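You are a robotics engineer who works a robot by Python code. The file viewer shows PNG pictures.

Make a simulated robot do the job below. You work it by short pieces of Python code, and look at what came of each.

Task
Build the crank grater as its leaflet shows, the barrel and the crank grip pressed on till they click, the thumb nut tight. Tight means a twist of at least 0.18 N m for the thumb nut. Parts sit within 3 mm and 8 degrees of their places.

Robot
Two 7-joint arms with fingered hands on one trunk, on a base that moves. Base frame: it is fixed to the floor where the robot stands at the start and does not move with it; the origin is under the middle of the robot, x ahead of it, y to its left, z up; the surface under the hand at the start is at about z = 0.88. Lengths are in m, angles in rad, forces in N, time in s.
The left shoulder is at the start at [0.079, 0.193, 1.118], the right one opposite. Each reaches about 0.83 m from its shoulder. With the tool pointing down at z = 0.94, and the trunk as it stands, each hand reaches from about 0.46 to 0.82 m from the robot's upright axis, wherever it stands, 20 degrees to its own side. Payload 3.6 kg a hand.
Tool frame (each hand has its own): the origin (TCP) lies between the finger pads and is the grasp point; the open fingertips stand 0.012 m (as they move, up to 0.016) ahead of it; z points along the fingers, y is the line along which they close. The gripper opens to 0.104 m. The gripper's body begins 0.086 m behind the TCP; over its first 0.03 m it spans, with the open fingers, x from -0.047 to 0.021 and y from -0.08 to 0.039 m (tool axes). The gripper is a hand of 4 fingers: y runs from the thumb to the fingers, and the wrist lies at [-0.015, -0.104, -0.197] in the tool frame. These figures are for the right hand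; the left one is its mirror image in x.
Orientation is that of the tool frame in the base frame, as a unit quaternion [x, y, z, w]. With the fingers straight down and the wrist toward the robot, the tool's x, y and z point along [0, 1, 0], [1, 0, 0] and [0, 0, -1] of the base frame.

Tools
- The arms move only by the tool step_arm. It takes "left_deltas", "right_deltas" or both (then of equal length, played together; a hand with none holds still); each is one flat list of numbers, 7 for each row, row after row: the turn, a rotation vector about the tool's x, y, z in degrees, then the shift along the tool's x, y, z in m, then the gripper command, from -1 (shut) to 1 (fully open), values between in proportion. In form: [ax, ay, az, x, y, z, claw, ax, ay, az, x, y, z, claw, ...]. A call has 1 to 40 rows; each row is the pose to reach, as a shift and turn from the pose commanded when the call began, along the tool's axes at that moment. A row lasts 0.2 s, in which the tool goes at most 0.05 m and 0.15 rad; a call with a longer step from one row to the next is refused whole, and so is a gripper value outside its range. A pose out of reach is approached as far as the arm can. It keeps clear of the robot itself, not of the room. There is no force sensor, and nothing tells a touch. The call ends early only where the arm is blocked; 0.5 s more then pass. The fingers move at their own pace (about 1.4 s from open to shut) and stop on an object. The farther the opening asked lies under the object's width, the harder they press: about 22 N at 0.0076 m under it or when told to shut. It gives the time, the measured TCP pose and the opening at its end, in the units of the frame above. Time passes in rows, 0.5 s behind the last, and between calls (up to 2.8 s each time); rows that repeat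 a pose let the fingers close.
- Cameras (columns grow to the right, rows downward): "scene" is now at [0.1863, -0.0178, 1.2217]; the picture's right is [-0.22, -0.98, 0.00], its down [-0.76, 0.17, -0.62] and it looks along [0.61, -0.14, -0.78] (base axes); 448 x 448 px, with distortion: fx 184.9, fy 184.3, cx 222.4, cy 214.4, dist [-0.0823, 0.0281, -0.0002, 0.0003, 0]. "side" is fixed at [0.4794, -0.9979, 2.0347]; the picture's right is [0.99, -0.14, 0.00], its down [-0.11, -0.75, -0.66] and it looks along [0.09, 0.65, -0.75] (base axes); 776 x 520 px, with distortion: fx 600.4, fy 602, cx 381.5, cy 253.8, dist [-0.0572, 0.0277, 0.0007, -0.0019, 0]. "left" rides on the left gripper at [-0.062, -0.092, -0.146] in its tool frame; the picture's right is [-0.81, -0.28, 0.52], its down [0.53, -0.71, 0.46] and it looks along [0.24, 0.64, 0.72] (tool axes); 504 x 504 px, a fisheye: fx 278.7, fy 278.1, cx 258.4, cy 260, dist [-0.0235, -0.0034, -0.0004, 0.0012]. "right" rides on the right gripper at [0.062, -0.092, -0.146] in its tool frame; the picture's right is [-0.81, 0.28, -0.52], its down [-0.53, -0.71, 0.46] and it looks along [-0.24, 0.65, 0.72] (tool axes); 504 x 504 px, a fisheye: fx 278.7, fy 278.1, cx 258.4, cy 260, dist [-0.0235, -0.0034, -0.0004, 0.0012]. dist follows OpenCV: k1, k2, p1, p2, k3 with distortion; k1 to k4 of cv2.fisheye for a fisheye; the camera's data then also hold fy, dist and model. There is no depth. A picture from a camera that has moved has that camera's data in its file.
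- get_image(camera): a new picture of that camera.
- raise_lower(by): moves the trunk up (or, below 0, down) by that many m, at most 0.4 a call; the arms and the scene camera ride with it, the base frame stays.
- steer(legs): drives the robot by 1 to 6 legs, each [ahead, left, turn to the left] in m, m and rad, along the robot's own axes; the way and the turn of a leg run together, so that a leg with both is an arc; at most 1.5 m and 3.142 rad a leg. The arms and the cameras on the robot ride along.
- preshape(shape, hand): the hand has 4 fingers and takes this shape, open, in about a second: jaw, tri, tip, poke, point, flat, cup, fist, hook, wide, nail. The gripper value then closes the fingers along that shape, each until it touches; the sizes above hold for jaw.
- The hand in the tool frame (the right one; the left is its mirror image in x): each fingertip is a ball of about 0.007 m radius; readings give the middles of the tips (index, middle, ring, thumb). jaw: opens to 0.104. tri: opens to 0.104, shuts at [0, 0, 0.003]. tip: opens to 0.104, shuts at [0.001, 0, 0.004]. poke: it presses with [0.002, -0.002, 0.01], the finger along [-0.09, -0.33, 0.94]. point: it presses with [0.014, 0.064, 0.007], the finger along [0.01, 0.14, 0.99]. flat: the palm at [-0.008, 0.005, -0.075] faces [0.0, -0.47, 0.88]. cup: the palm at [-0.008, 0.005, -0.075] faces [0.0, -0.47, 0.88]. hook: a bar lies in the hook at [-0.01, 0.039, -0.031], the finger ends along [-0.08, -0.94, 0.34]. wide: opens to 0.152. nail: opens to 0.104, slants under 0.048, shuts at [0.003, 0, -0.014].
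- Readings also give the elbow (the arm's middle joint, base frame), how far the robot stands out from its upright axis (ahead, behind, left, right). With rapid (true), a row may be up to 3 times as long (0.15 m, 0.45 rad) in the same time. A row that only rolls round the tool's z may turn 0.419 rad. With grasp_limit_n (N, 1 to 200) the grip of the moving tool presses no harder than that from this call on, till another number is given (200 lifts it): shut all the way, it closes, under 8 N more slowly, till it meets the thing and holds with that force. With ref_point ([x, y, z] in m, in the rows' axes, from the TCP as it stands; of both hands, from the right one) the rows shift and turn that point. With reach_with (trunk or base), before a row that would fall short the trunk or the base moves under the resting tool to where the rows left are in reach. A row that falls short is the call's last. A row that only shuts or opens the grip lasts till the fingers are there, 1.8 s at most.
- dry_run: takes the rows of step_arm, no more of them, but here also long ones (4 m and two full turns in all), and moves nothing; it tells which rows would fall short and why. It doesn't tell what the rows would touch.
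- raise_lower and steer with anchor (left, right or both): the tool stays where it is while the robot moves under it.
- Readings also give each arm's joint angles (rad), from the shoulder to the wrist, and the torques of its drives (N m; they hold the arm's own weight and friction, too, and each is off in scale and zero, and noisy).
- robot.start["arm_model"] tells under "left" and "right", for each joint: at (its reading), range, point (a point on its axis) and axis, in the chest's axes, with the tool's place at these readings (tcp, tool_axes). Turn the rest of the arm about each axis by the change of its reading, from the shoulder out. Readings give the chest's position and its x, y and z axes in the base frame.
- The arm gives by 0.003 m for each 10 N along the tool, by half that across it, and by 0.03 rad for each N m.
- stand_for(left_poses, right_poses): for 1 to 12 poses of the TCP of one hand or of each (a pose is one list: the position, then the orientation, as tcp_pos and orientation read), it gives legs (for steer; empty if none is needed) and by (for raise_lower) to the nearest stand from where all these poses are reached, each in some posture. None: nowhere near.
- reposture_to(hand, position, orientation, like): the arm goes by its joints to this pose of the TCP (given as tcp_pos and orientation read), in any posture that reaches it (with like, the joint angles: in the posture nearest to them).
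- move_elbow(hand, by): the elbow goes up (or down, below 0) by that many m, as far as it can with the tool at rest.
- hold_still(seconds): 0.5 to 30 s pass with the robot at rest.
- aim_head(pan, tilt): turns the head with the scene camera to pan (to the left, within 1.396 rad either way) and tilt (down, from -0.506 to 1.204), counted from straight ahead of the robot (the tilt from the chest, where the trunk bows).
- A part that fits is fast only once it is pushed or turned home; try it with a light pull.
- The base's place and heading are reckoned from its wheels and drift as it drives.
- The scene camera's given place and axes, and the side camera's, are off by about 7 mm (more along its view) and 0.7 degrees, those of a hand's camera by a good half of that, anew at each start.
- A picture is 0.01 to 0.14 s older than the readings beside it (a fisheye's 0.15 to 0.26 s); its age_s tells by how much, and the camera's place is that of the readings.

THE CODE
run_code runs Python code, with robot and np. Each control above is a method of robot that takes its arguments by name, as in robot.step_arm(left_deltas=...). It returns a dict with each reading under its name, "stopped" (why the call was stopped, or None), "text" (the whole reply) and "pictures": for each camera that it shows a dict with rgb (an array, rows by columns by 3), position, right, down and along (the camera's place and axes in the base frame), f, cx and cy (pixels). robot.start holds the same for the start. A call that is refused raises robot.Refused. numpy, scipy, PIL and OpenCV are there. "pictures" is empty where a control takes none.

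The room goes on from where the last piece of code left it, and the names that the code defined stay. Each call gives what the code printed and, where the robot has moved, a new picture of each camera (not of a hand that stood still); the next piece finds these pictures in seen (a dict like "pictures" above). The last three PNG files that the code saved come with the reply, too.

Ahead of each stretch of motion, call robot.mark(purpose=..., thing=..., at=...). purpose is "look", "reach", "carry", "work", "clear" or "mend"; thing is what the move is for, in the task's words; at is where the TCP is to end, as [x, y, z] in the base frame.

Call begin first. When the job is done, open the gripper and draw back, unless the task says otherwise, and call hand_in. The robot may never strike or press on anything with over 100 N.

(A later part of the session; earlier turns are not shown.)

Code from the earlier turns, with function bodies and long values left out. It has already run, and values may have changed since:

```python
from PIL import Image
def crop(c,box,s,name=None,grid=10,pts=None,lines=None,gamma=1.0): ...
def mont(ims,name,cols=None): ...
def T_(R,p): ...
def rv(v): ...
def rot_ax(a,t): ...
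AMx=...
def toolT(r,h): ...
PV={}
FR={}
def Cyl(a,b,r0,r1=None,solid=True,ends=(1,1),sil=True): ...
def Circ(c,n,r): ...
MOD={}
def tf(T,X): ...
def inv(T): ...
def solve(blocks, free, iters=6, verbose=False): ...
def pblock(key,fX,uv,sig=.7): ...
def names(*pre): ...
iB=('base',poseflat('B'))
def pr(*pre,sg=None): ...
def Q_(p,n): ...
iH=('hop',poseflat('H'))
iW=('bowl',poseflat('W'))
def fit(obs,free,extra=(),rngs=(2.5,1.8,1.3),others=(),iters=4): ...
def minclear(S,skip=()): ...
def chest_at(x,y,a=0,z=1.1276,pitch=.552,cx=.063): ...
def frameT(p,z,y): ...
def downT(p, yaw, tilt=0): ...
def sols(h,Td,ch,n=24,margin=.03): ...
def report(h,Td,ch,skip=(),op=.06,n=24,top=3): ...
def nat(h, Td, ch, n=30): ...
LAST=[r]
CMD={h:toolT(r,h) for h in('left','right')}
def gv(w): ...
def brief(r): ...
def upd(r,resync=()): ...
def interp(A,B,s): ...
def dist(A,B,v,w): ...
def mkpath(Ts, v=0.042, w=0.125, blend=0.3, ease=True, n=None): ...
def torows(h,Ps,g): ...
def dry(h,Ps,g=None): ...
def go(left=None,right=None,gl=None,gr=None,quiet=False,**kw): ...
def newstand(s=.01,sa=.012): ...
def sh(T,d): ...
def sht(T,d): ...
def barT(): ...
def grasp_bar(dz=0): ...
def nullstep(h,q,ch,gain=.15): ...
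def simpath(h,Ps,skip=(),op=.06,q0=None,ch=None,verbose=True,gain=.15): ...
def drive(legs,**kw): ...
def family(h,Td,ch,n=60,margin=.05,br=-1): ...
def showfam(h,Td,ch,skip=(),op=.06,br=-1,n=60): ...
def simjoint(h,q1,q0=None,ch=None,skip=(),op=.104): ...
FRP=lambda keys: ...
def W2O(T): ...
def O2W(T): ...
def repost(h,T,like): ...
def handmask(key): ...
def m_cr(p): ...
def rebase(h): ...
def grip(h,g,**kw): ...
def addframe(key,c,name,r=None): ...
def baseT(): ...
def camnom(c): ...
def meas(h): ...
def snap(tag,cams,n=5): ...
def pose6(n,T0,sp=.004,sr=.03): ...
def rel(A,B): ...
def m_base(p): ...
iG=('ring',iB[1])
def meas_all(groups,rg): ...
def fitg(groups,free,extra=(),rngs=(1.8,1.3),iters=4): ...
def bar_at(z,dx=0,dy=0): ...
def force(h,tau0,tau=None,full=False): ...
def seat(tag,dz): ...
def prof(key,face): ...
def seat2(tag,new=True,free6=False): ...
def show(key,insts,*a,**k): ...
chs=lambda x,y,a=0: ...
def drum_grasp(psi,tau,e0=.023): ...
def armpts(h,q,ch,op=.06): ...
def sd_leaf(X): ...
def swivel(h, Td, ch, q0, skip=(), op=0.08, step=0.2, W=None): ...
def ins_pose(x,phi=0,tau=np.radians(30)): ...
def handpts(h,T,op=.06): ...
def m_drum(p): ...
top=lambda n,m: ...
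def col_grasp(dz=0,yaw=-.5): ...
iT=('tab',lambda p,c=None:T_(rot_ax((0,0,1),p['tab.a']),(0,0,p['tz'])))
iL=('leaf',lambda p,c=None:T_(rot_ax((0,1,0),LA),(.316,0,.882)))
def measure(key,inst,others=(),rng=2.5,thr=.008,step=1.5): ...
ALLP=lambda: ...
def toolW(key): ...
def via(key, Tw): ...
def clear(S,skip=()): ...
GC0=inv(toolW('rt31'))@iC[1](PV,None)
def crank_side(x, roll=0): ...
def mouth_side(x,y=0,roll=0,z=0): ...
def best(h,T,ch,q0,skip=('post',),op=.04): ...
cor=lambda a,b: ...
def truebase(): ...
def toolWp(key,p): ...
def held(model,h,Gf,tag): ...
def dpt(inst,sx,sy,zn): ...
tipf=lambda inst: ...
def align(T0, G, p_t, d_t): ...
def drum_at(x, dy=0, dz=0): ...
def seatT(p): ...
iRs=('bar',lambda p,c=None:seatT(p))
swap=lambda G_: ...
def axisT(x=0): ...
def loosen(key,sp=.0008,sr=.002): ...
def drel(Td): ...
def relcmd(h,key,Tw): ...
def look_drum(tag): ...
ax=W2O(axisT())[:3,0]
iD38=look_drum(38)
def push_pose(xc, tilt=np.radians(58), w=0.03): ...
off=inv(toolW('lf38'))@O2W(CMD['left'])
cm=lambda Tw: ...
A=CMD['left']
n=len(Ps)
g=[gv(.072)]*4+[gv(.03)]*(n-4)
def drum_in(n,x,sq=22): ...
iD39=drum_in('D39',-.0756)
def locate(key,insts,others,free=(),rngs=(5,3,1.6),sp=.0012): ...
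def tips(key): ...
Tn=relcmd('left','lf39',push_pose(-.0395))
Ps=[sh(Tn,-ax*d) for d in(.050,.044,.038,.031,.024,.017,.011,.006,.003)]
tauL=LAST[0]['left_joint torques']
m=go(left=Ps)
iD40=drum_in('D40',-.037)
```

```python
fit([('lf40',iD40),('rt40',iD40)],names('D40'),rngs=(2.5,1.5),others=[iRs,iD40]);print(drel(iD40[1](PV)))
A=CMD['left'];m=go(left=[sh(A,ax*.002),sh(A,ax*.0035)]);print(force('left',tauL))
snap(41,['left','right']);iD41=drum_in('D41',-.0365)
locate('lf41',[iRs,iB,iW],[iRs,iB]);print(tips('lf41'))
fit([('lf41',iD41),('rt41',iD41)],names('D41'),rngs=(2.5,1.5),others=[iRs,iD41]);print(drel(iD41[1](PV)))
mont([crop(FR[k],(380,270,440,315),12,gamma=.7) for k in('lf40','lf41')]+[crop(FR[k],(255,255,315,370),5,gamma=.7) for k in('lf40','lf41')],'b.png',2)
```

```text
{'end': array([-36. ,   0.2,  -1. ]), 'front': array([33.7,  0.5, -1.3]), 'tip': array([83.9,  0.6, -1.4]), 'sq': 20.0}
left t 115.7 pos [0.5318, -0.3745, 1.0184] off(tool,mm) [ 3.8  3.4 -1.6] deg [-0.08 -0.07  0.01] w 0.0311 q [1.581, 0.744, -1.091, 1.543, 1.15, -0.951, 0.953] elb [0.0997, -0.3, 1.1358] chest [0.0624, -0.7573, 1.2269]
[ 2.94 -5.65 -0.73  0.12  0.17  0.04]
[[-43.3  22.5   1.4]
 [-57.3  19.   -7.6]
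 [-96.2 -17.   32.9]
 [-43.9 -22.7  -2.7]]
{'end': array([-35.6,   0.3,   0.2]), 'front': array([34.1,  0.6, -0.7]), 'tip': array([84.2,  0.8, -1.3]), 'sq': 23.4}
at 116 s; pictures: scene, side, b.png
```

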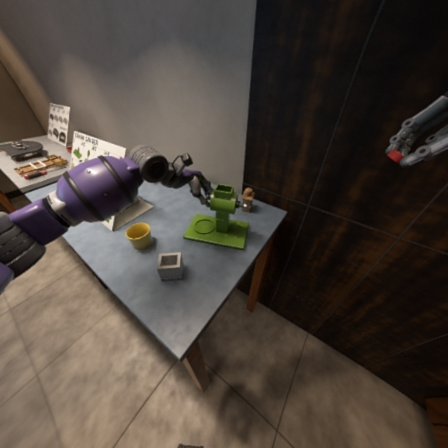

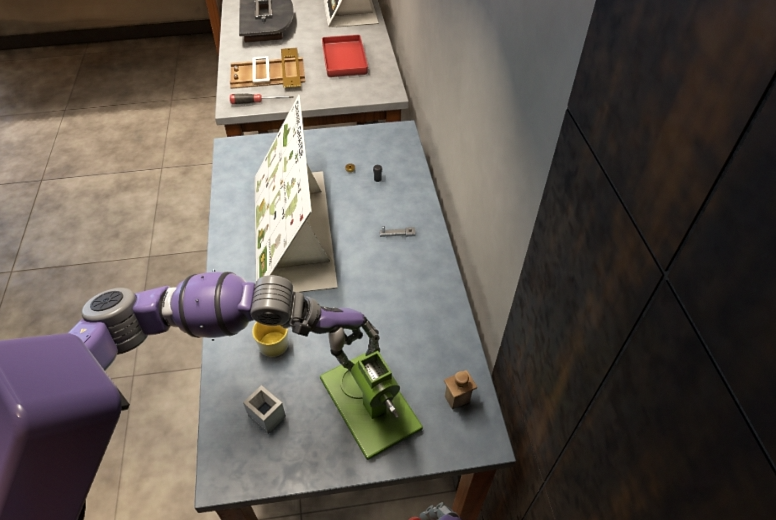

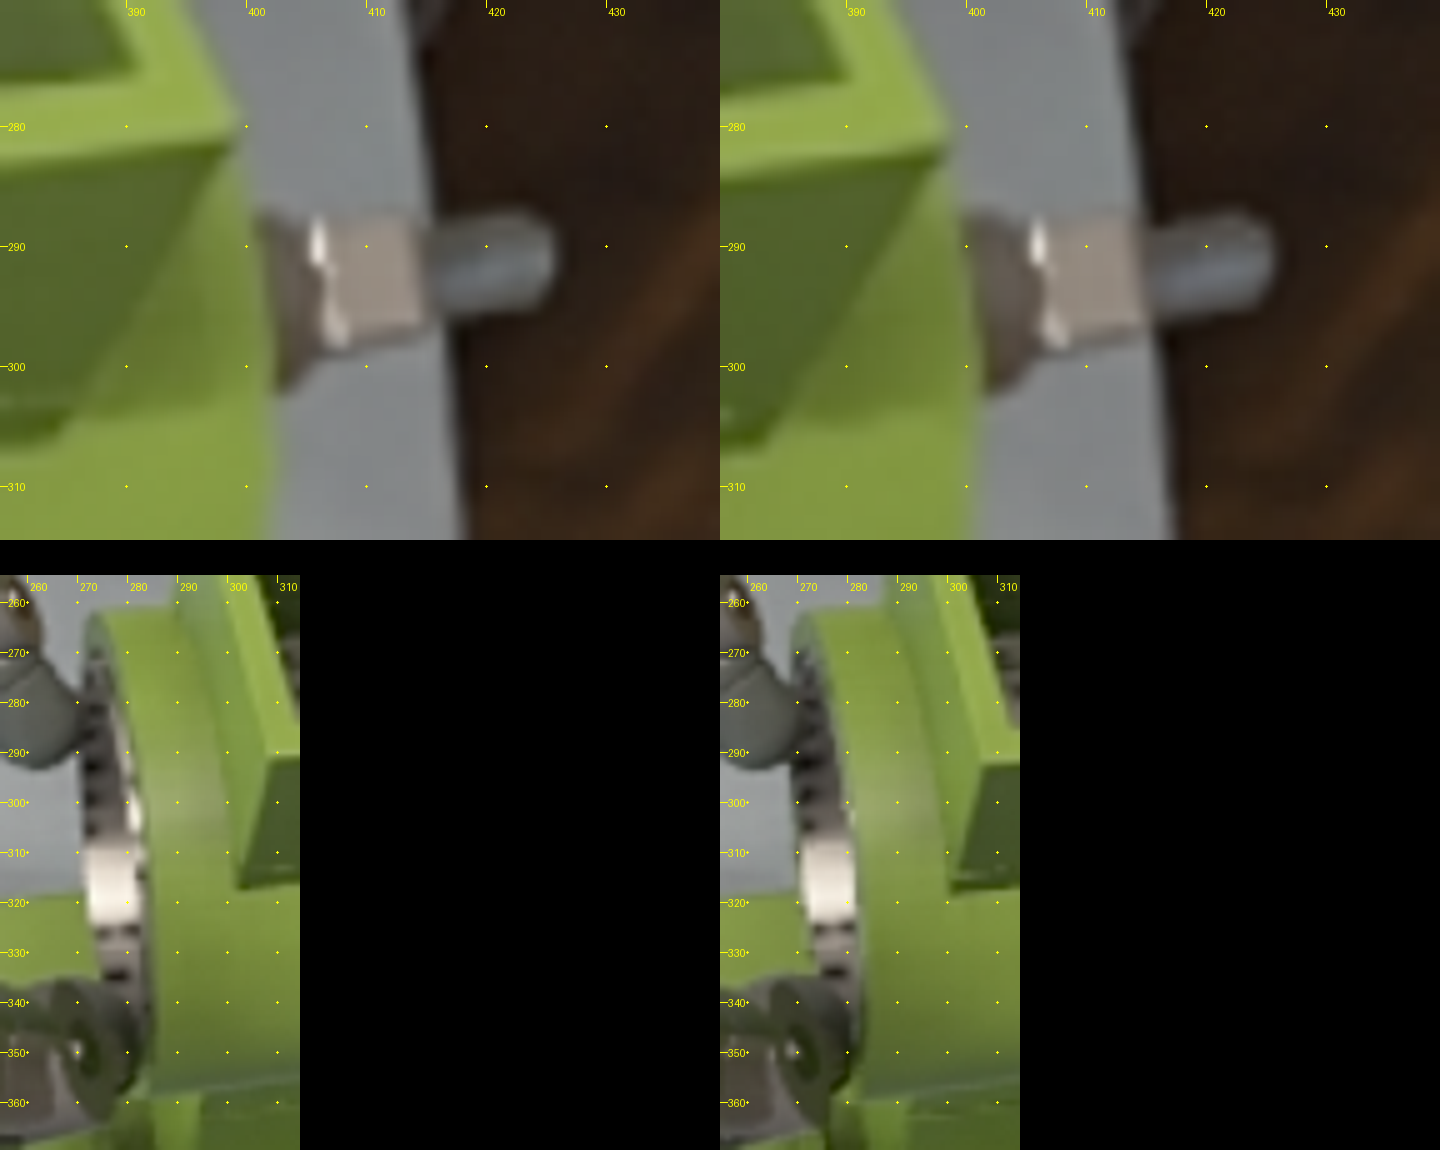

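```python
snap(41,['scene'])
GC=pose6('GC',GC0,.002,(.15,.15,1e-5));iC41=held('col','right',GC,41)
FR['rt41']['mask']=[[(236,325),(248,318),(262,317),(272,319),(285,315),(285,345),(236,345)],[(265.5,300),(272,292),(290,290),(290,320),(266,318)]]
PV['GC.t0']=0;pbh=[pblock('rt41',lambda p:tf(iC41[1](p),np.array([0,0,p['col.h']])),(252.8,305.5),.4),pblock('rt41',lambda p:tf(iC41[1](p),np.array([0,0,0])),(244.5,309.5),1.)]
solve(pbh,names('GC'));pr('GC')
sg,M=fit([('rt41',iC41)],names('GC'),rngs=(2.5,1.8,1.3));pr('GC',sg=sg);print(rel(GC0,GC(PV)),GC(PV))
mont([show('rt41',[iC41],box=(220,275,285,340),s=9,gamma=.7),crop(FR['rt41'],(220,275,285,340),9,gamma=.7),show('sc41',[iC41],box=(380,140,415,175),s=16,gamma=.7)],'b.png')
```

```text
GC.r0=-0.0510, GC.t0=0.0036, GC.r1=-0.0455, GC.t1=0.0019, GC.r2=0.0000, GC.t2=0.0001
GC.r0=-0.0007±0.0362, GC.t0=0.0024±0.0008, GC.r1=0.0117±0.0465, GC.t1=0.0028±0.0009, GC.r2=0.0000±0.0000, GC.t2=0.0012±0.0015
[ 2.4  2.8  1.2 -0.   0.7  0. ] [[ 0.4813  0.8765  0.0069  0.0048]
 [ 0.8765 -0.4813  0.0117 -0.0003]
 [ 0.0136  0.0004 -0.9999  0.0115]
 [ 0.      0.      0.      1.    ]]
at 116 s; pictures: b.png
```

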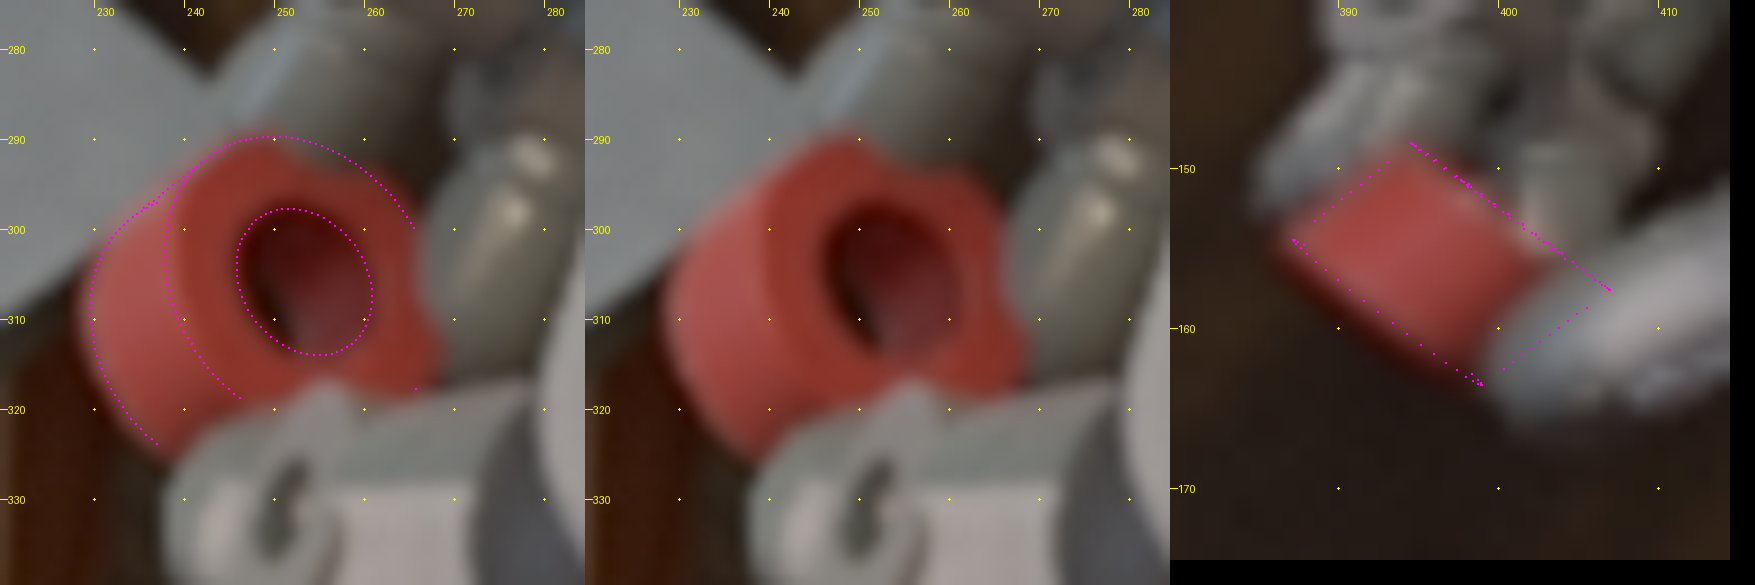

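```python
def part_at(G,x,roll,dy=0,dz=0):
    # right tool pose that puts the held part's lower face at x on the barrel's axis, its top toward the hand
    A=axisT(x)@T_(np.eye(3),(0,dy,dz));return align(crank_side(x,roll),G,A[:3,3],A[:3,0])
robot.mark(purpose="carry",thing="red collar",at=[0.578,-0.492,1.016])
CMD['right']=meas('right');A=CMD['right'];RO=.3
T1=W2O(part_at(GC(PV),.14,RO,0,.01));T2=W2O(part_at(GC(PV),.097,RO,.0005,-.001))
Ps=mkpath([A,T1,T2],blend=.35);q=simpath('right',Ps,gain=0,op=.03,skip=('post',))
Ls=[sh(CMD['left'],-ax*.0015),sh(CMD['left'],-ax*.003)]
if dry('right',Ps):
    m=go(right=Ps,left=Ls);print(rel(CMD['right'],meas('right')),force('left',tauL))
```

```text
right 13 rows; err 0.0 lim (0.51, 4, 2) {} end q [ 1.2   0.74 -1.05  1.55  1.88 -0.15  0.96] elbow [ 0.426 -0.997  1.055]
dry: every row is in reach
left t 118.8 pos [0.5314, -0.3744, 1.019] off(tool,mm) [ 1.3  2.6 -0.7] deg [-0.08 -0.07  0.01] w 0.0313 q [1.578, 0.745, -1.091, 1.539, 1.154, -0.948, 0.946] elb [0.0992, -0.3, 1.1378] chest [0.0631, -0.7589, 1.2284]
right t 118.8 pos [0.5847, -0.5189, 1.008] off(tool,mm) [-1.1 -2.5  2.4] deg [0.16 0.03 0.13] w 0.0112 q [1.189, 0.737, -1.049, 1.564, 1.838, -0.147, 1.005] elb [0.4276, -1.0, 1.0539] chest [0.0631, -0.7589, 1.2284]
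[-0.6 -3.1  2.2  0.1 -0.   0.3] [-0.47 -4.12  1.09  0.09  0.06  0.05]
at 119 s; pictures: scene, right, side
```

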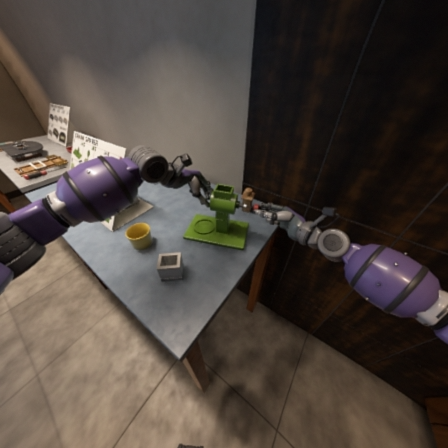

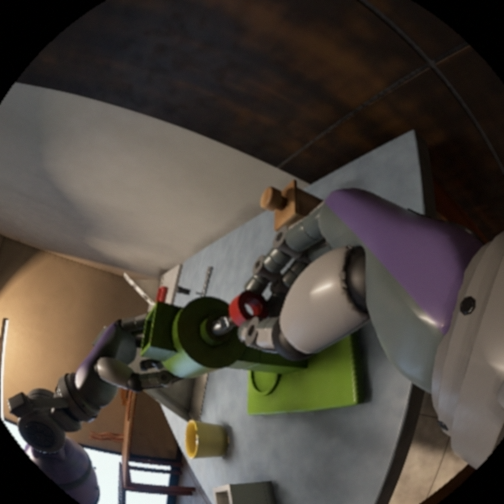

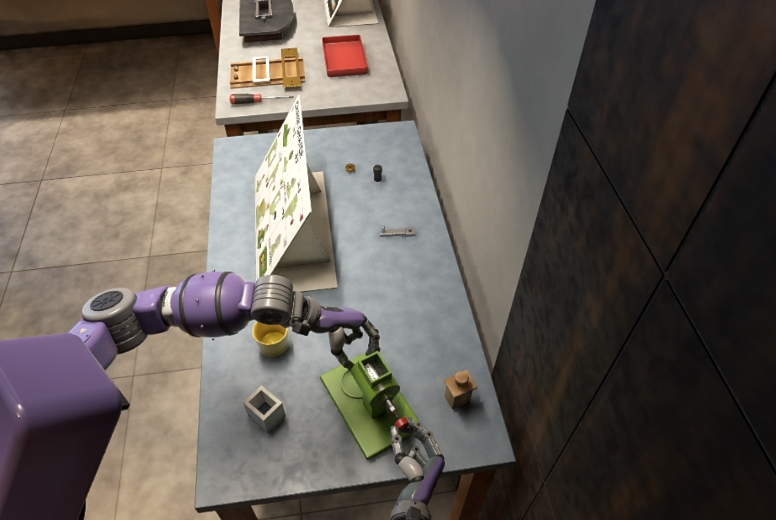

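```python
snap(42,['left','right','scene','side']);print(LAST[0]['right_fingertips'])
iD42=drum_in('D42',-.0356)
locate('lf42',[iRs,iB,iW],[iRs,iB]);locate('rt42',[iRs,iB,iW,iH,iT],[iRs,iB,iL]);pr('lf42','rt42')
G42=pose6('G42',GC(PV),.003,(.2,.2,1e-5));iC42=held('col','right',G42,42)
mont([show('rt42',[iC42,iD42],box=(195,275,285,350),s=7.5,gamma=.7,others=[iRs,iD42,iC42]),show('lf42',[iC42,iD42],box=(392,255,482,330),s=7.5,gamma=.7,others=[iRs,iD42,iC42]),
      crop(FR['rt42'],(195,275,285,350),7.5,gamma=.6),crop(FR['lf42'],(392,255,482,330),7.5,gamma=.6)],'b.png',2)
mont([show('sd42',[iC42,iD42],box=(378,392,418,442),s=12,gamma=.7,others=[iRs,iD42,iC42]),show('sc42',[iC42,iD42],box=(232,190,272,225),s=14,gamma=.7,others=[iRs,iD42,iC42])],'c.png')
```

```text
[[0.0089, 0.0162, 0.0039], [-0.0086, 0.0092, 0.0028], [-0.0248, -0.0045, -0.0655], [0.0012, -0.0142, 0.0029]]
lf42.r0=-0.0035, lf42.t0=-0.0020, lf42.r1=0.0026, lf42.t1=-0.0009, lf42.r2=-0.0015, lf42.t2=0.0024, rt42.r0=-0.0000, rt42.t0=-0.0005, rt42.r1=0.0017, rt42.t1=-0.0024, rt42.r2=0.0000, rt42.t2=-0.0012
at 119 s; pictures: b.png, c.png
```

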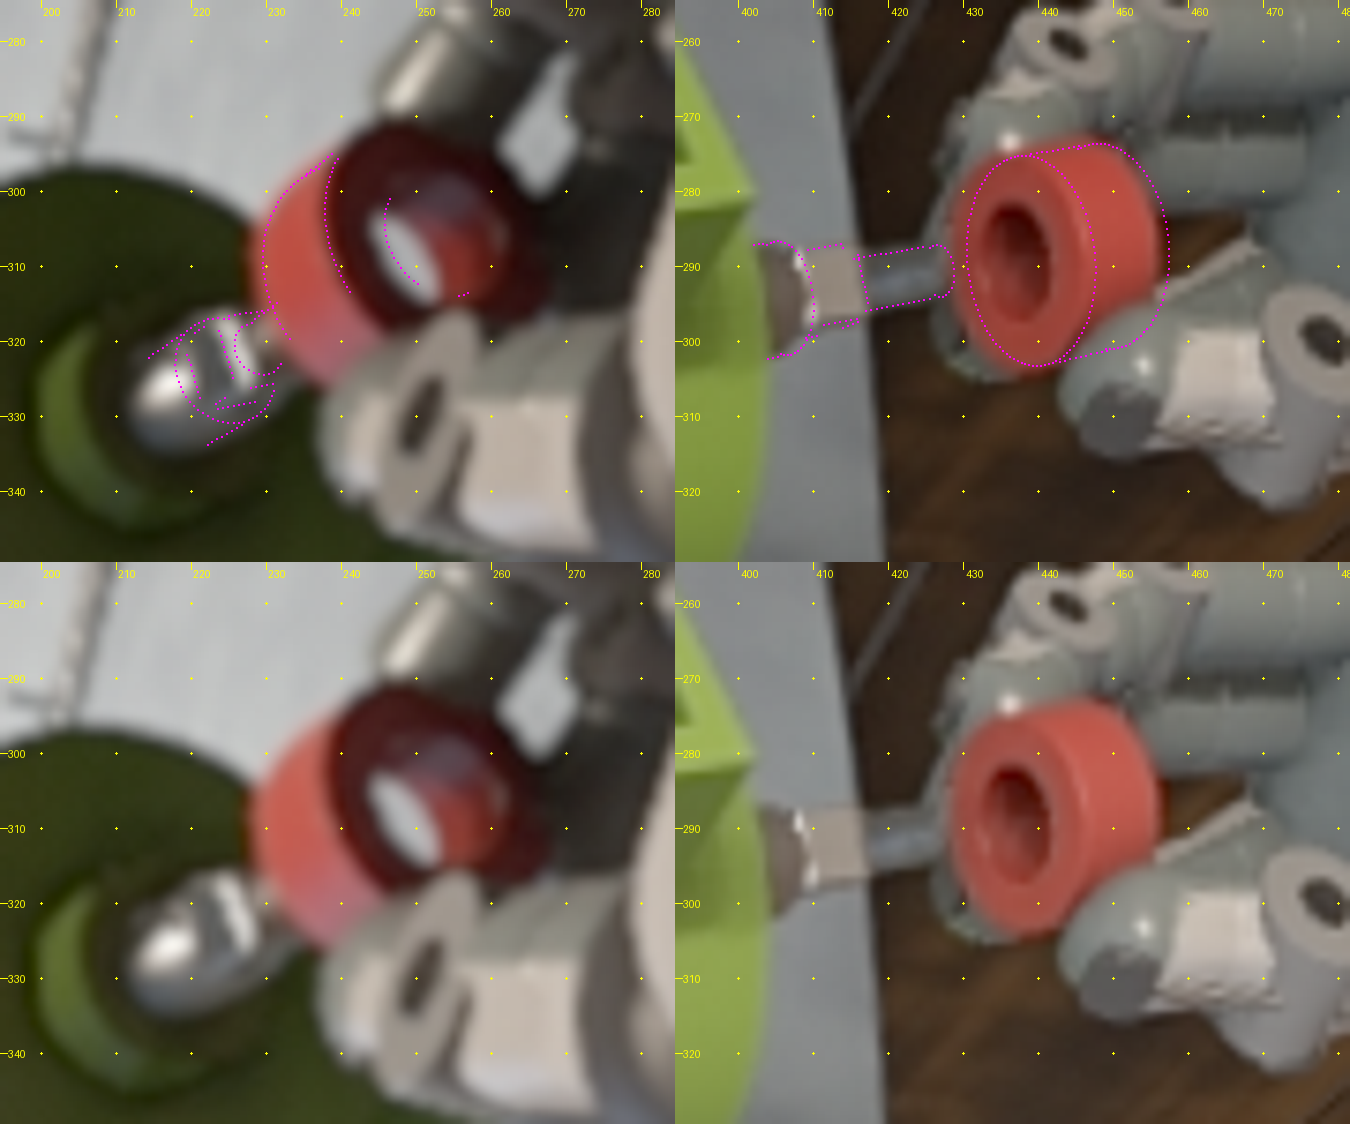

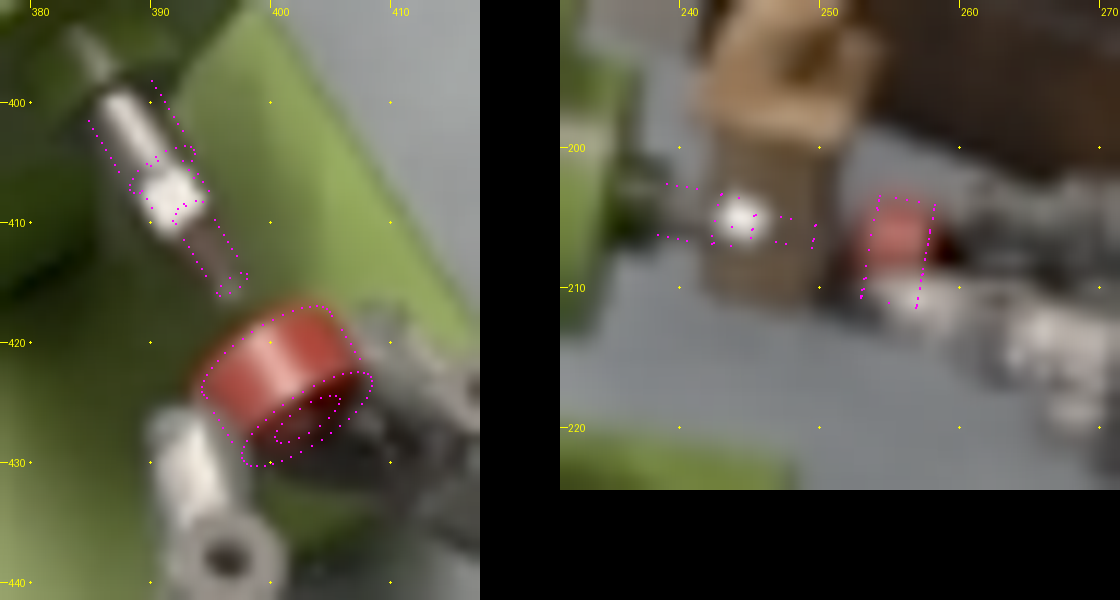

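```python
MOD['col']=lambda p:(lambda q:[Cyl((0,0,0),(0,0,q('h')),q('r')),Circ((0,0,q('h')),(0,0,1),q('ri')),Circ((0,0,0),(0,0,1),q('ri'))])(Q_(p,'col'))
FR['rt42']['mask']=[[(236,327),(246,320),(256,314),(260,318),(285,314),(285,350),(236,350)],[(264,300),(272,292),(290,290),(290,320),(266,318)]]
FR['lf42']['mask']=[[(441,305),(447,297),(456,292),(480,285),(480,330),(441,330)]]
FR['sd42']['mask']=[[(388,424),(395,424),(399,432),(402,442),(388,442)]]
ctr=lambda inst,z:(lambda p:tf(inst[1](p),np.array([0,0,z(p)])))
pbh=[pblock('lf42',ctr(iC42,lambda p:0),(437,289.5),.4),pblock('rt42',ctr(iC42,lambda p:p['col.h']),(253,306),.5)]
solve(pbh,names('G42'))
sg,M=fit([(k,i) for k in('rt42','lf42','sd42') for i in(iC42,iD42)],names('G42','D42','col'),rngs=(2.2,1.6,1.3),others=[iRs,iD42,iC42]);pr('G42','col',sg=sg)
print(drel(iD42[1](PV)))
def prel(Tp,Td=None):
    # held part against the shaft: lower face's place (mm, barrel axes, across: from the shaft's tip line) and tilt
    d=inv(axisT())@Tp;o=np.zeros(3)
    if Td is not None: o=tf(inv(axisT())@Td,np.array([0,0,PV['drum.th']-.01]));o[0]=0
    return ((d[:3,3]-o)*1e3).round(1),np.degrees(d[1:3,2]).round(1)
print(prel(iC42[1](PV),iD42[1](PV)))
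mont([show('rt42',[iC42,iD42],box=(195,275,285,350),s=7.5,gamma=.7,others=[iRs,iD42,iC42]),show('lf42',[iC42,iD42],box=(392,255,482,330),s=7.5,gamma=.7,others=[iRs,iD42,iC42])],'b.png',2)
```

```text
col.r=0.0116±0.0002, col.h=0.0124±0.0004, col.ri=0.0064±0.0002, G42.r0=0.0080±0.0175, G42.t0=0.0003±0.0002, G42.r1=0.0134±0.0201, G42.t1=-0.0006±0.0002, G42.r2=0.0000±0.0000, G42.t2=-0.0017±0.0003
{'end': array([-35. ,   0.1,  -0.3]), 'front': array([34.8,  0.3, -0.7]), 'tip': array([84.9,  0.5, -0.9]), 'sq': 21.9}
(array([94.9, -1.3,  1.1]), array([ 0.9, -0.2]))
at 119 s; pictures: b.png
```

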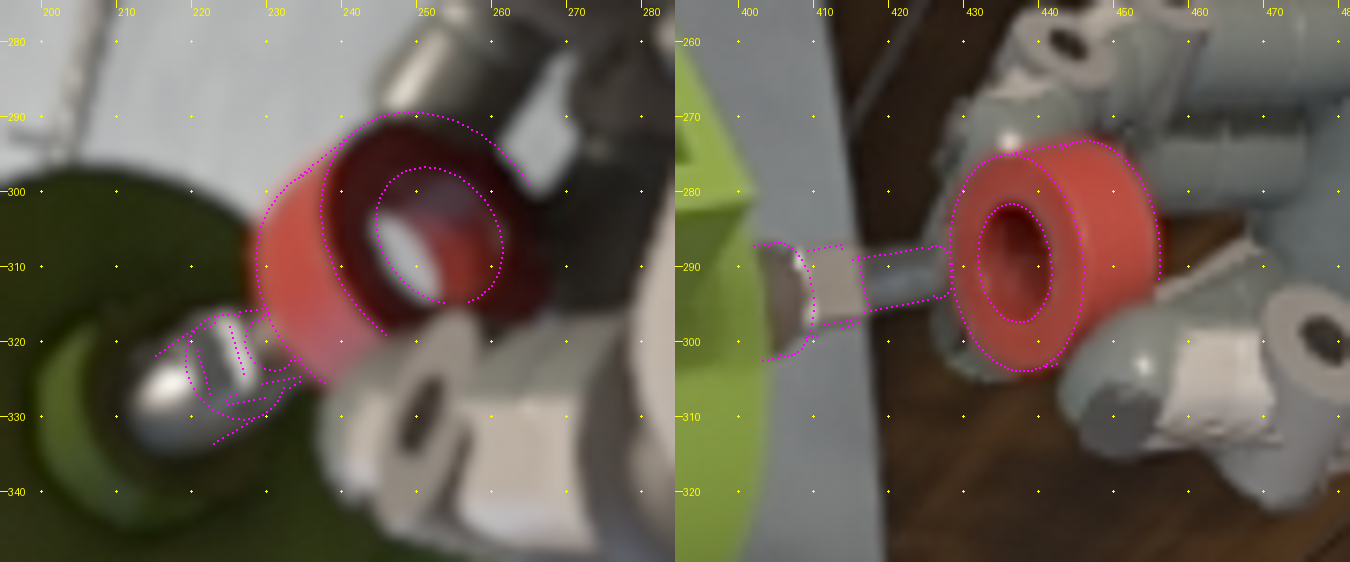

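```python
import inspect
Gc=G42(PV)
T1=relcmd('right','rt42',part_at(Gc,.089,RO,.0005,-.0008));T2=relcmd('right','rt42',part_at(Gc,.074,RO,.0004,-.0006))
Ps=mkpath([CMD['right'],T1,T2],v=.008,w=.03)
print(len(Ps))
tau0=np.array(LAST[0]['right_joint torques'])
go(right=Ps)
snap(43,['left','right','scene'])
print(iC42,iD42)
Image.fromarray(FR['lf43']['rgb'].astype(np.uint8)).save('a43.png')
```

```text
5
right t 120.2 pos [0.58, -0.5023, 1.0056] off(tool,mm) [-2.9 -1.5 -1.4] deg [0.39 0.21 0.14] w 0.011 q [1.346, 0.735, -1.29, 1.552, 1.784, 0.005, 1.164] elb [0.4414, -0.9868, 1.0794] chest [0.0631, -0.7588, 1.2283]
('col', <function held.<locals>.<lambda> at 0x7f95513b72e0>) ('drum', <function pose6.<locals>.<lambda> at 0x7f955141d440>)
at 120 s; pictures: scene, right, side, a43.png
```

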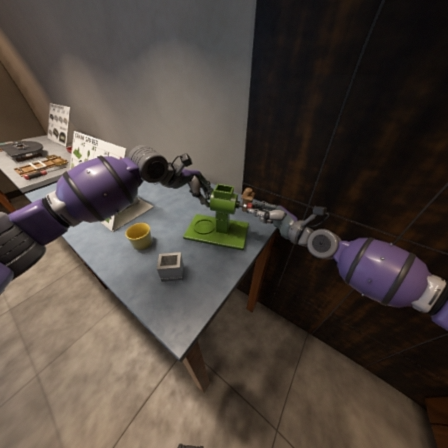

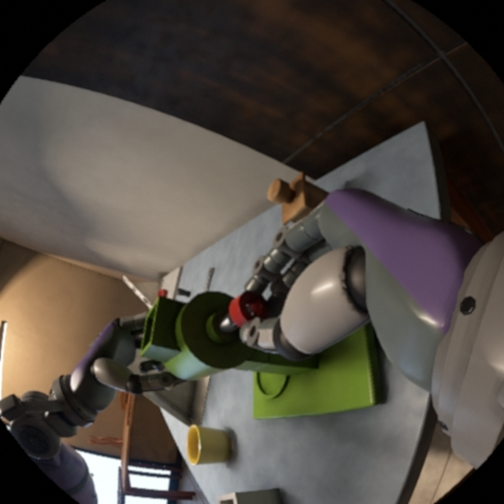

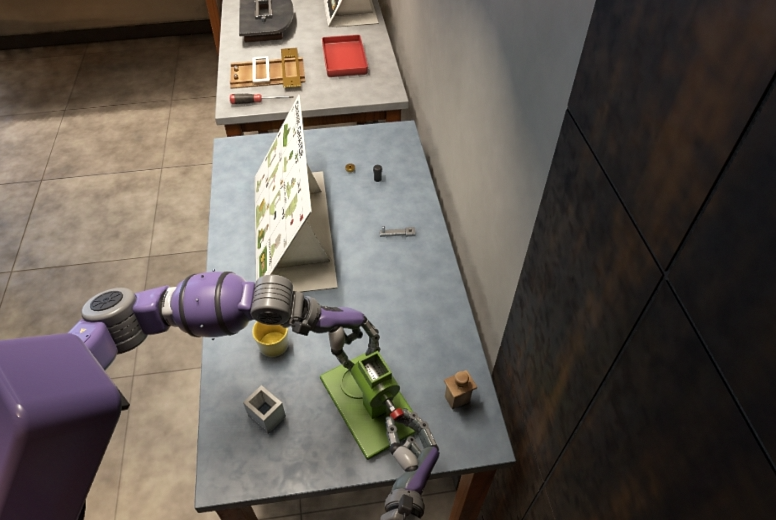

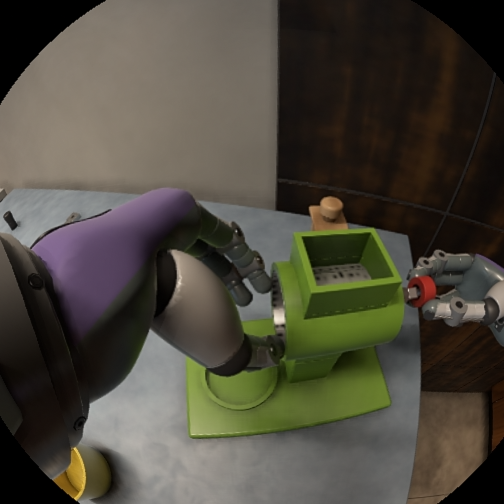

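```python
iC43=held('col','right',G42,43)
iD43=iD42
oth=[iRs,iB,iD43,iC43]
locate('rt43',[iRs,iB,iG,iT],oth+[iG]);locate('lf43',[iRs,iB,iG,iT],oth+[iG])
def rep(inst):
    T=inv(axisT())@inst[1](PV);return (T[:3,3]*1e3).round(2),np.degrees(T[1:3,2]).round(2)
print('collar',rep(iC43),'drum',rep(iD43))
print([n for n in PV if '42' in n])
a=show('rt43',[iC43,iD43,iRs],(195,275,285,365),8,others=oth,gamma=.7);b=show('lf43',[iC43,iD43,iRs],(385,258,455,328),10,others=oth,gamma=.7)
a0=crop(FR['rt43'],(195,275,285,365),8,gamma=.7);b0=crop(FR['lf43'],(385,258,455,328),10,gamma=.7)
mont([a,b,a0,b0],'m43.png',2)
```

```text
collar (array([75.53,  1.89, -1.86]), array([ 0.07, -0.21])) drum (array([-34.96,   0.13,  -0.35]), array([ 0.15, -0.28]))
['pt.h42', 'lf42.r0', 'lf42.t0', 'lf42.r1', 'lf42.t1', 'lf42.r2', 'lf42.t2', 'rt42.r0', 'rt42.t0', 'rt42.r1', 'rt42.t1', 'rt42.r2', 'rt42.t2', 'sc42.r0', 'sc42.t0', 'sc42.r1', 'sc42.t1', 'sc42.r2', 'sc42.t2', 'sd42.r0', 'sd42.t0', 'sd42.r1', 'sd42.t1', 'sd42.r2', 'sd42.t2', 'D42.r0', 'D42.t0', 'D42.r1', 'D42.t1', 'D42.r2', 'D42.t2', 'G42.r0', 'G42.t0', 'G42.r1', 'G42.t1', 'G42.r2', 'G42.t2']
at 120 s; pictures: m43.png
```

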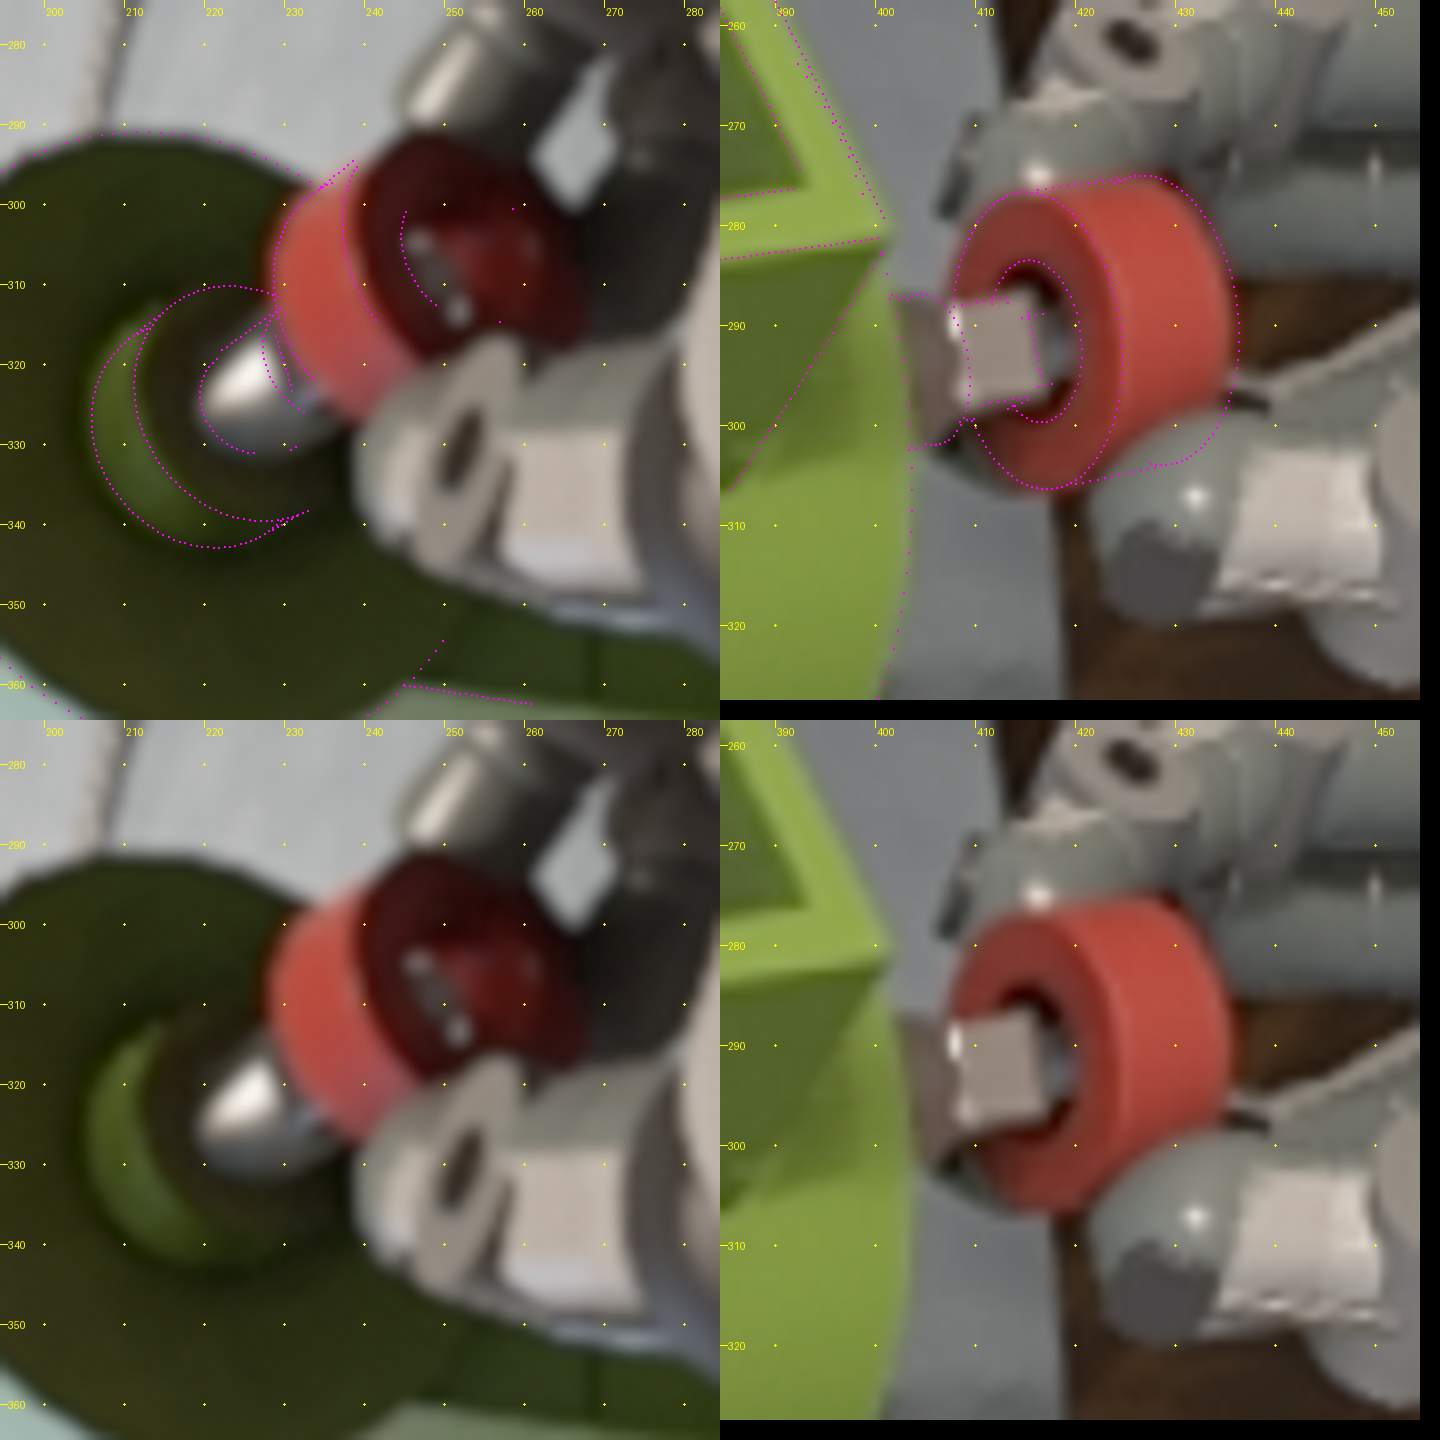

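```python
def freefit(model,T0,keys,n,oth,sp=.002,sr=.03,rngs=(3,2,1.3)):
    inst=(model,pose6(n,T0,sp,sr));o=[i for i in oth]+[inst]
    sg,M=fit([(k,inst) for k in keys],names(n),rngs=rngs,others=o);return inst,sg
iCf,sg=freefit('col',iC43[1](PV),['rt43','lf43'],'C43',[iRs,iB,iD43])
print(rep(iCf),{k:round(v*1e3,2) for k,v in sg.items()})
print('hand',(inv(axisT())@toolW('rt43'))[:3,3]*1e3,(inv(axisT())@toolW('rt42'))[:3,3]*1e3)
print('meas-cmd',(inv(CMD['right'])@FR['rt43']['tool']['right'])[:3,3]*1e3)
print([ (n,round(PV[n]*1e3,2)) for n in names('rt43')+names('rt42')])
print('by readings',(inv(axisT())@O2W(FR['rt43']['tool']['right']))[:3,3]*1e3,(inv(axisT())@O2W(FR['rt42']['tool']['right']))[:3,3]*1e3)
```

```text
(array([75.05,  1.96, -2.1 ]), array([ 0.53, -2.02])) {'C43.r0': np.float64(18.33), 'C43.t0': np.float64(0.2), 'C43.r1': np.float64(19.62), 'C43.t1': np.float64(0.21), 'C43.r2': np.float64(30.0), 'C43.t2': np.float64(0.25)}
hand [88.7311  0.0764 -6.0849] [108.138   -2.5373  -4.0452]
meas-cmd [-0.9131 -0.2484 -0.9445]
[('rt43.r0', np.float64(-0.24)), ('rt43.t0', np.float64(-1.49)), ('rt43.r1', np.float64(3.41)), ('rt43.t1', np.float64(-0.69)), ('rt43.r2', np.float64(-0.32)), ('rt43.t2', np.float64(-0.51)), ('rt42.r0', np.float64(-0.0)), ('rt42.t0', np.float64(-0.5)), ('rt42.r1', np.float64(1.73)), ('rt42.t1', np.float64(-2.37)), ('rt42.r2', np.float64(0.04)), ('rt42.t2', np.float64(-1.22))]
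by readings [88.497  -0.1584 -7.235 ] [106.2497  -3.838   -5.4149]
at 120 s; pictures: none, as the robot has not moved
```

```python
ax=W2O(axisT())[:3,0];ay=W2O(axisT())[:3,1];az=W2O(axisT())[:3,2]
def shv(T,dx=0,dy=0,dz=0):
    A=W2O(axisT());T=T.copy();T[:3,3]+=A[:3,:3]@np.array([dx,dy,dz]);return T
C0=CMD['right'].copy()
Ps=[shv(C0,-.0015,-.0014,.0012)]+[shv(C0,-d,-.0014,.0012) for d in(.004,.008,.012,.015)]
tau0=np.array(LAST[0]['right_joint torques']);tauL0=np.array(LAST[0]['left_joint torques'])
go(right=Ps);print(force('right',tau0),force('left',tauL0))
snap(44,['left','right'])
iC44=held('col','right',G42,44);oth=[iRs,iB,iD43,iC44]
locate('rt44',[iRs,iB,iG,iT],oth+[iG]);locate('lf44',[iRs,iB,iG,iT],oth+[iG])
print('collar',rep(iC44))
iCf,sg=freefit('col',iC44[1](PV),['rt44','lf44'],'C44',[iRs,iB,iD43]);print(rep(iCf))
a=show('rt44',[iC44,iD43,iRs],(195,275,285,365),8,others=oth,gamma=.7);b=show('lf44',[iC44,iD43,iRs],(375,258,445,328),10,others=oth,gamma=.7)
mont([a,b],'m44.png',2)
```

```text
right t 121.7 pos [0.5744, -0.4866, 1.008] off(tool,mm) [-1.6 -0.2  0.4] deg [ 0.06 -0.06  0.02] w 0.0111 q [1.504, 0.721, -1.52, 1.553, 1.943, 0.131, 1.117] elb [0.4562, -0.9732, 1.1058] chest [0.0631, -0.7588, 1.2284]
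[ 0.44 -0.07 -0.76  0.12 -0.07  0.  ] [ 1.14  0.47 -0.23 -0.05  0.1  -0.06]
collar (array([59.52,  0.66, -0.28]), array([ 0.15, -0.08]))
(array([59.35,  0.87,  0.05]), array([ 0.28, -1.73]))
at 122 s; pictures: scene, right, side, m44.png
```

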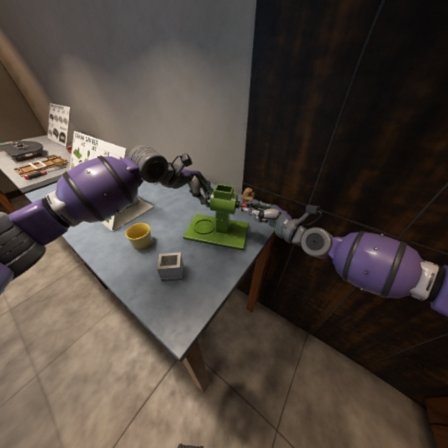

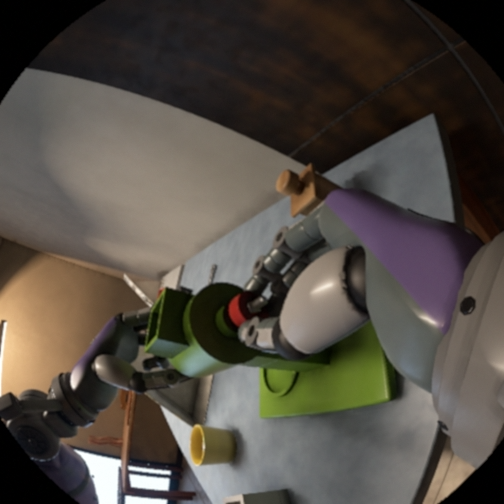

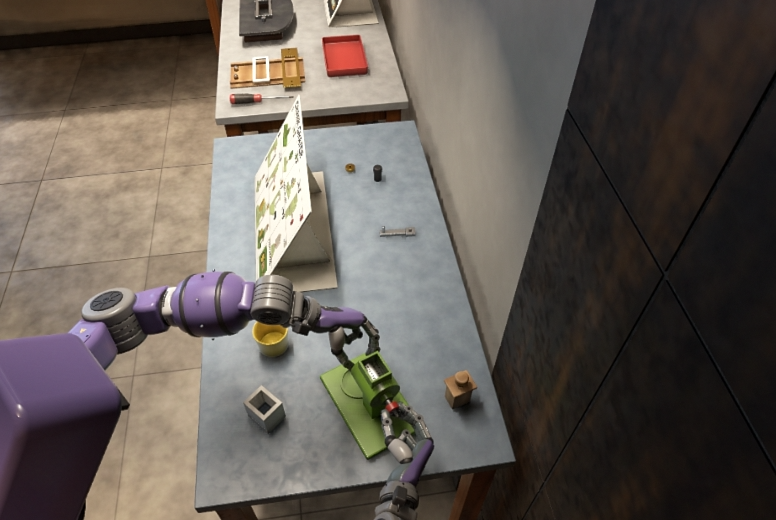

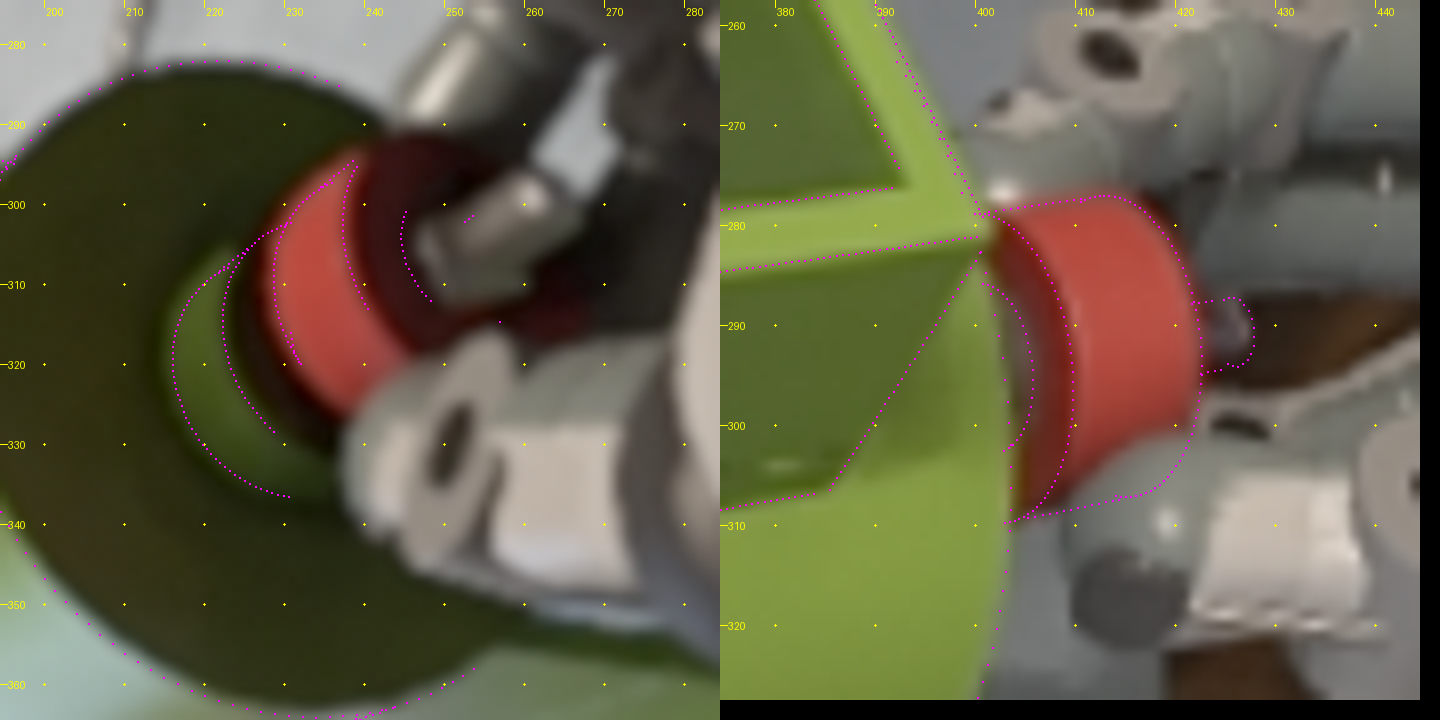

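```python
C0=CMD['right'].copy()
Ps=[shv(C0,-d,-.0002,-.0002) for d in(.003,.007,.0095,.0105)]
tau0=np.array(LAST[0]['right_joint torques']);tauL0=np.array(LAST[0]['left_joint torques'])
go(right=Ps);print(force('right',tau0),force('left',tauL0),ax)
snap(45,['left','right'])
iC45=held('col','right',G42,45);oth=[iRs,iB,iD43,iC45]
locate('rt45',[iRs,iB,iG,iT],oth+[iG]);locate('lf45',[iRs,iB,iG,iT],oth+[iG])
print('collar',rep(iC45))
iCf,sg=freefit('col',iC45[1](PV),['rt45','lf45'],'C45',[iRs,iB,iD43]);print(rep(iCf))
a=show('rt45',[iC45,iD43,iRs],(195,275,285,365),8,others=oth,gamma=.7);b=show('lf45',[iC45,iD43,iRs],(375,258,445,328),10,others=oth,gamma=.7)
mont([a,b],'m45.png',2)
print(LAST[0]['right_fingertips'],tf(inv(toolT(LAST[0],'right')),np.array(LAST[0]['right_fingertips'])).round(4))
print(AMx['right']['rng'])
```

```text
right t 122.7 pos [0.5718, -0.4763, 1.0093] off(tool,mm) [0.  0.7 0.5] deg [-0.07 -0.04 -0.  ] w 0.011 q [1.55, 0.696, -1.581, 1.546, 2.009, 0.166, 1.084] elb [0.4615, -0.9648, 1.1122] chest [0.0632, -0.7591, 1.2284]
[ 2.07  6.43 -0.27 -0.32  0.1   0.29] [-0.71 -0.07  0.67 -0.1  -0.04 -0.03] [ 0.3521 -0.9357 -0.021 ]
collar (array([50.22,  1.02, -0.31]), array([-0.05,  0.3 ]))
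(array([49.95,  1.24, -0.45]), array([-0.05, -0.48]))
[[0.0089, 0.0162, 0.0039], [-0.0086, 0.0091, 0.0032], [-0.0248, -0.0045, -0.0655], [0.0001, -0.014, 0.0028]] [[-1.0826 -0.0528  0.6289]
 [-1.0889 -0.0706  0.6278]
 [-1.1602 -0.069   0.6189]
 [-1.0886 -0.0699  0.6031]]
[[-1.1519  2.9671]
 [-0.4014  2.5656]
 [-2.5656  2.5656]
 [ 0.0349  2.5133]
 [-2.8623  2.8623]
 [-2.0071  2.0071]
 [-3.002   3.002 ]]
at 123 s; pictures: scene, right, side, m45.png
```

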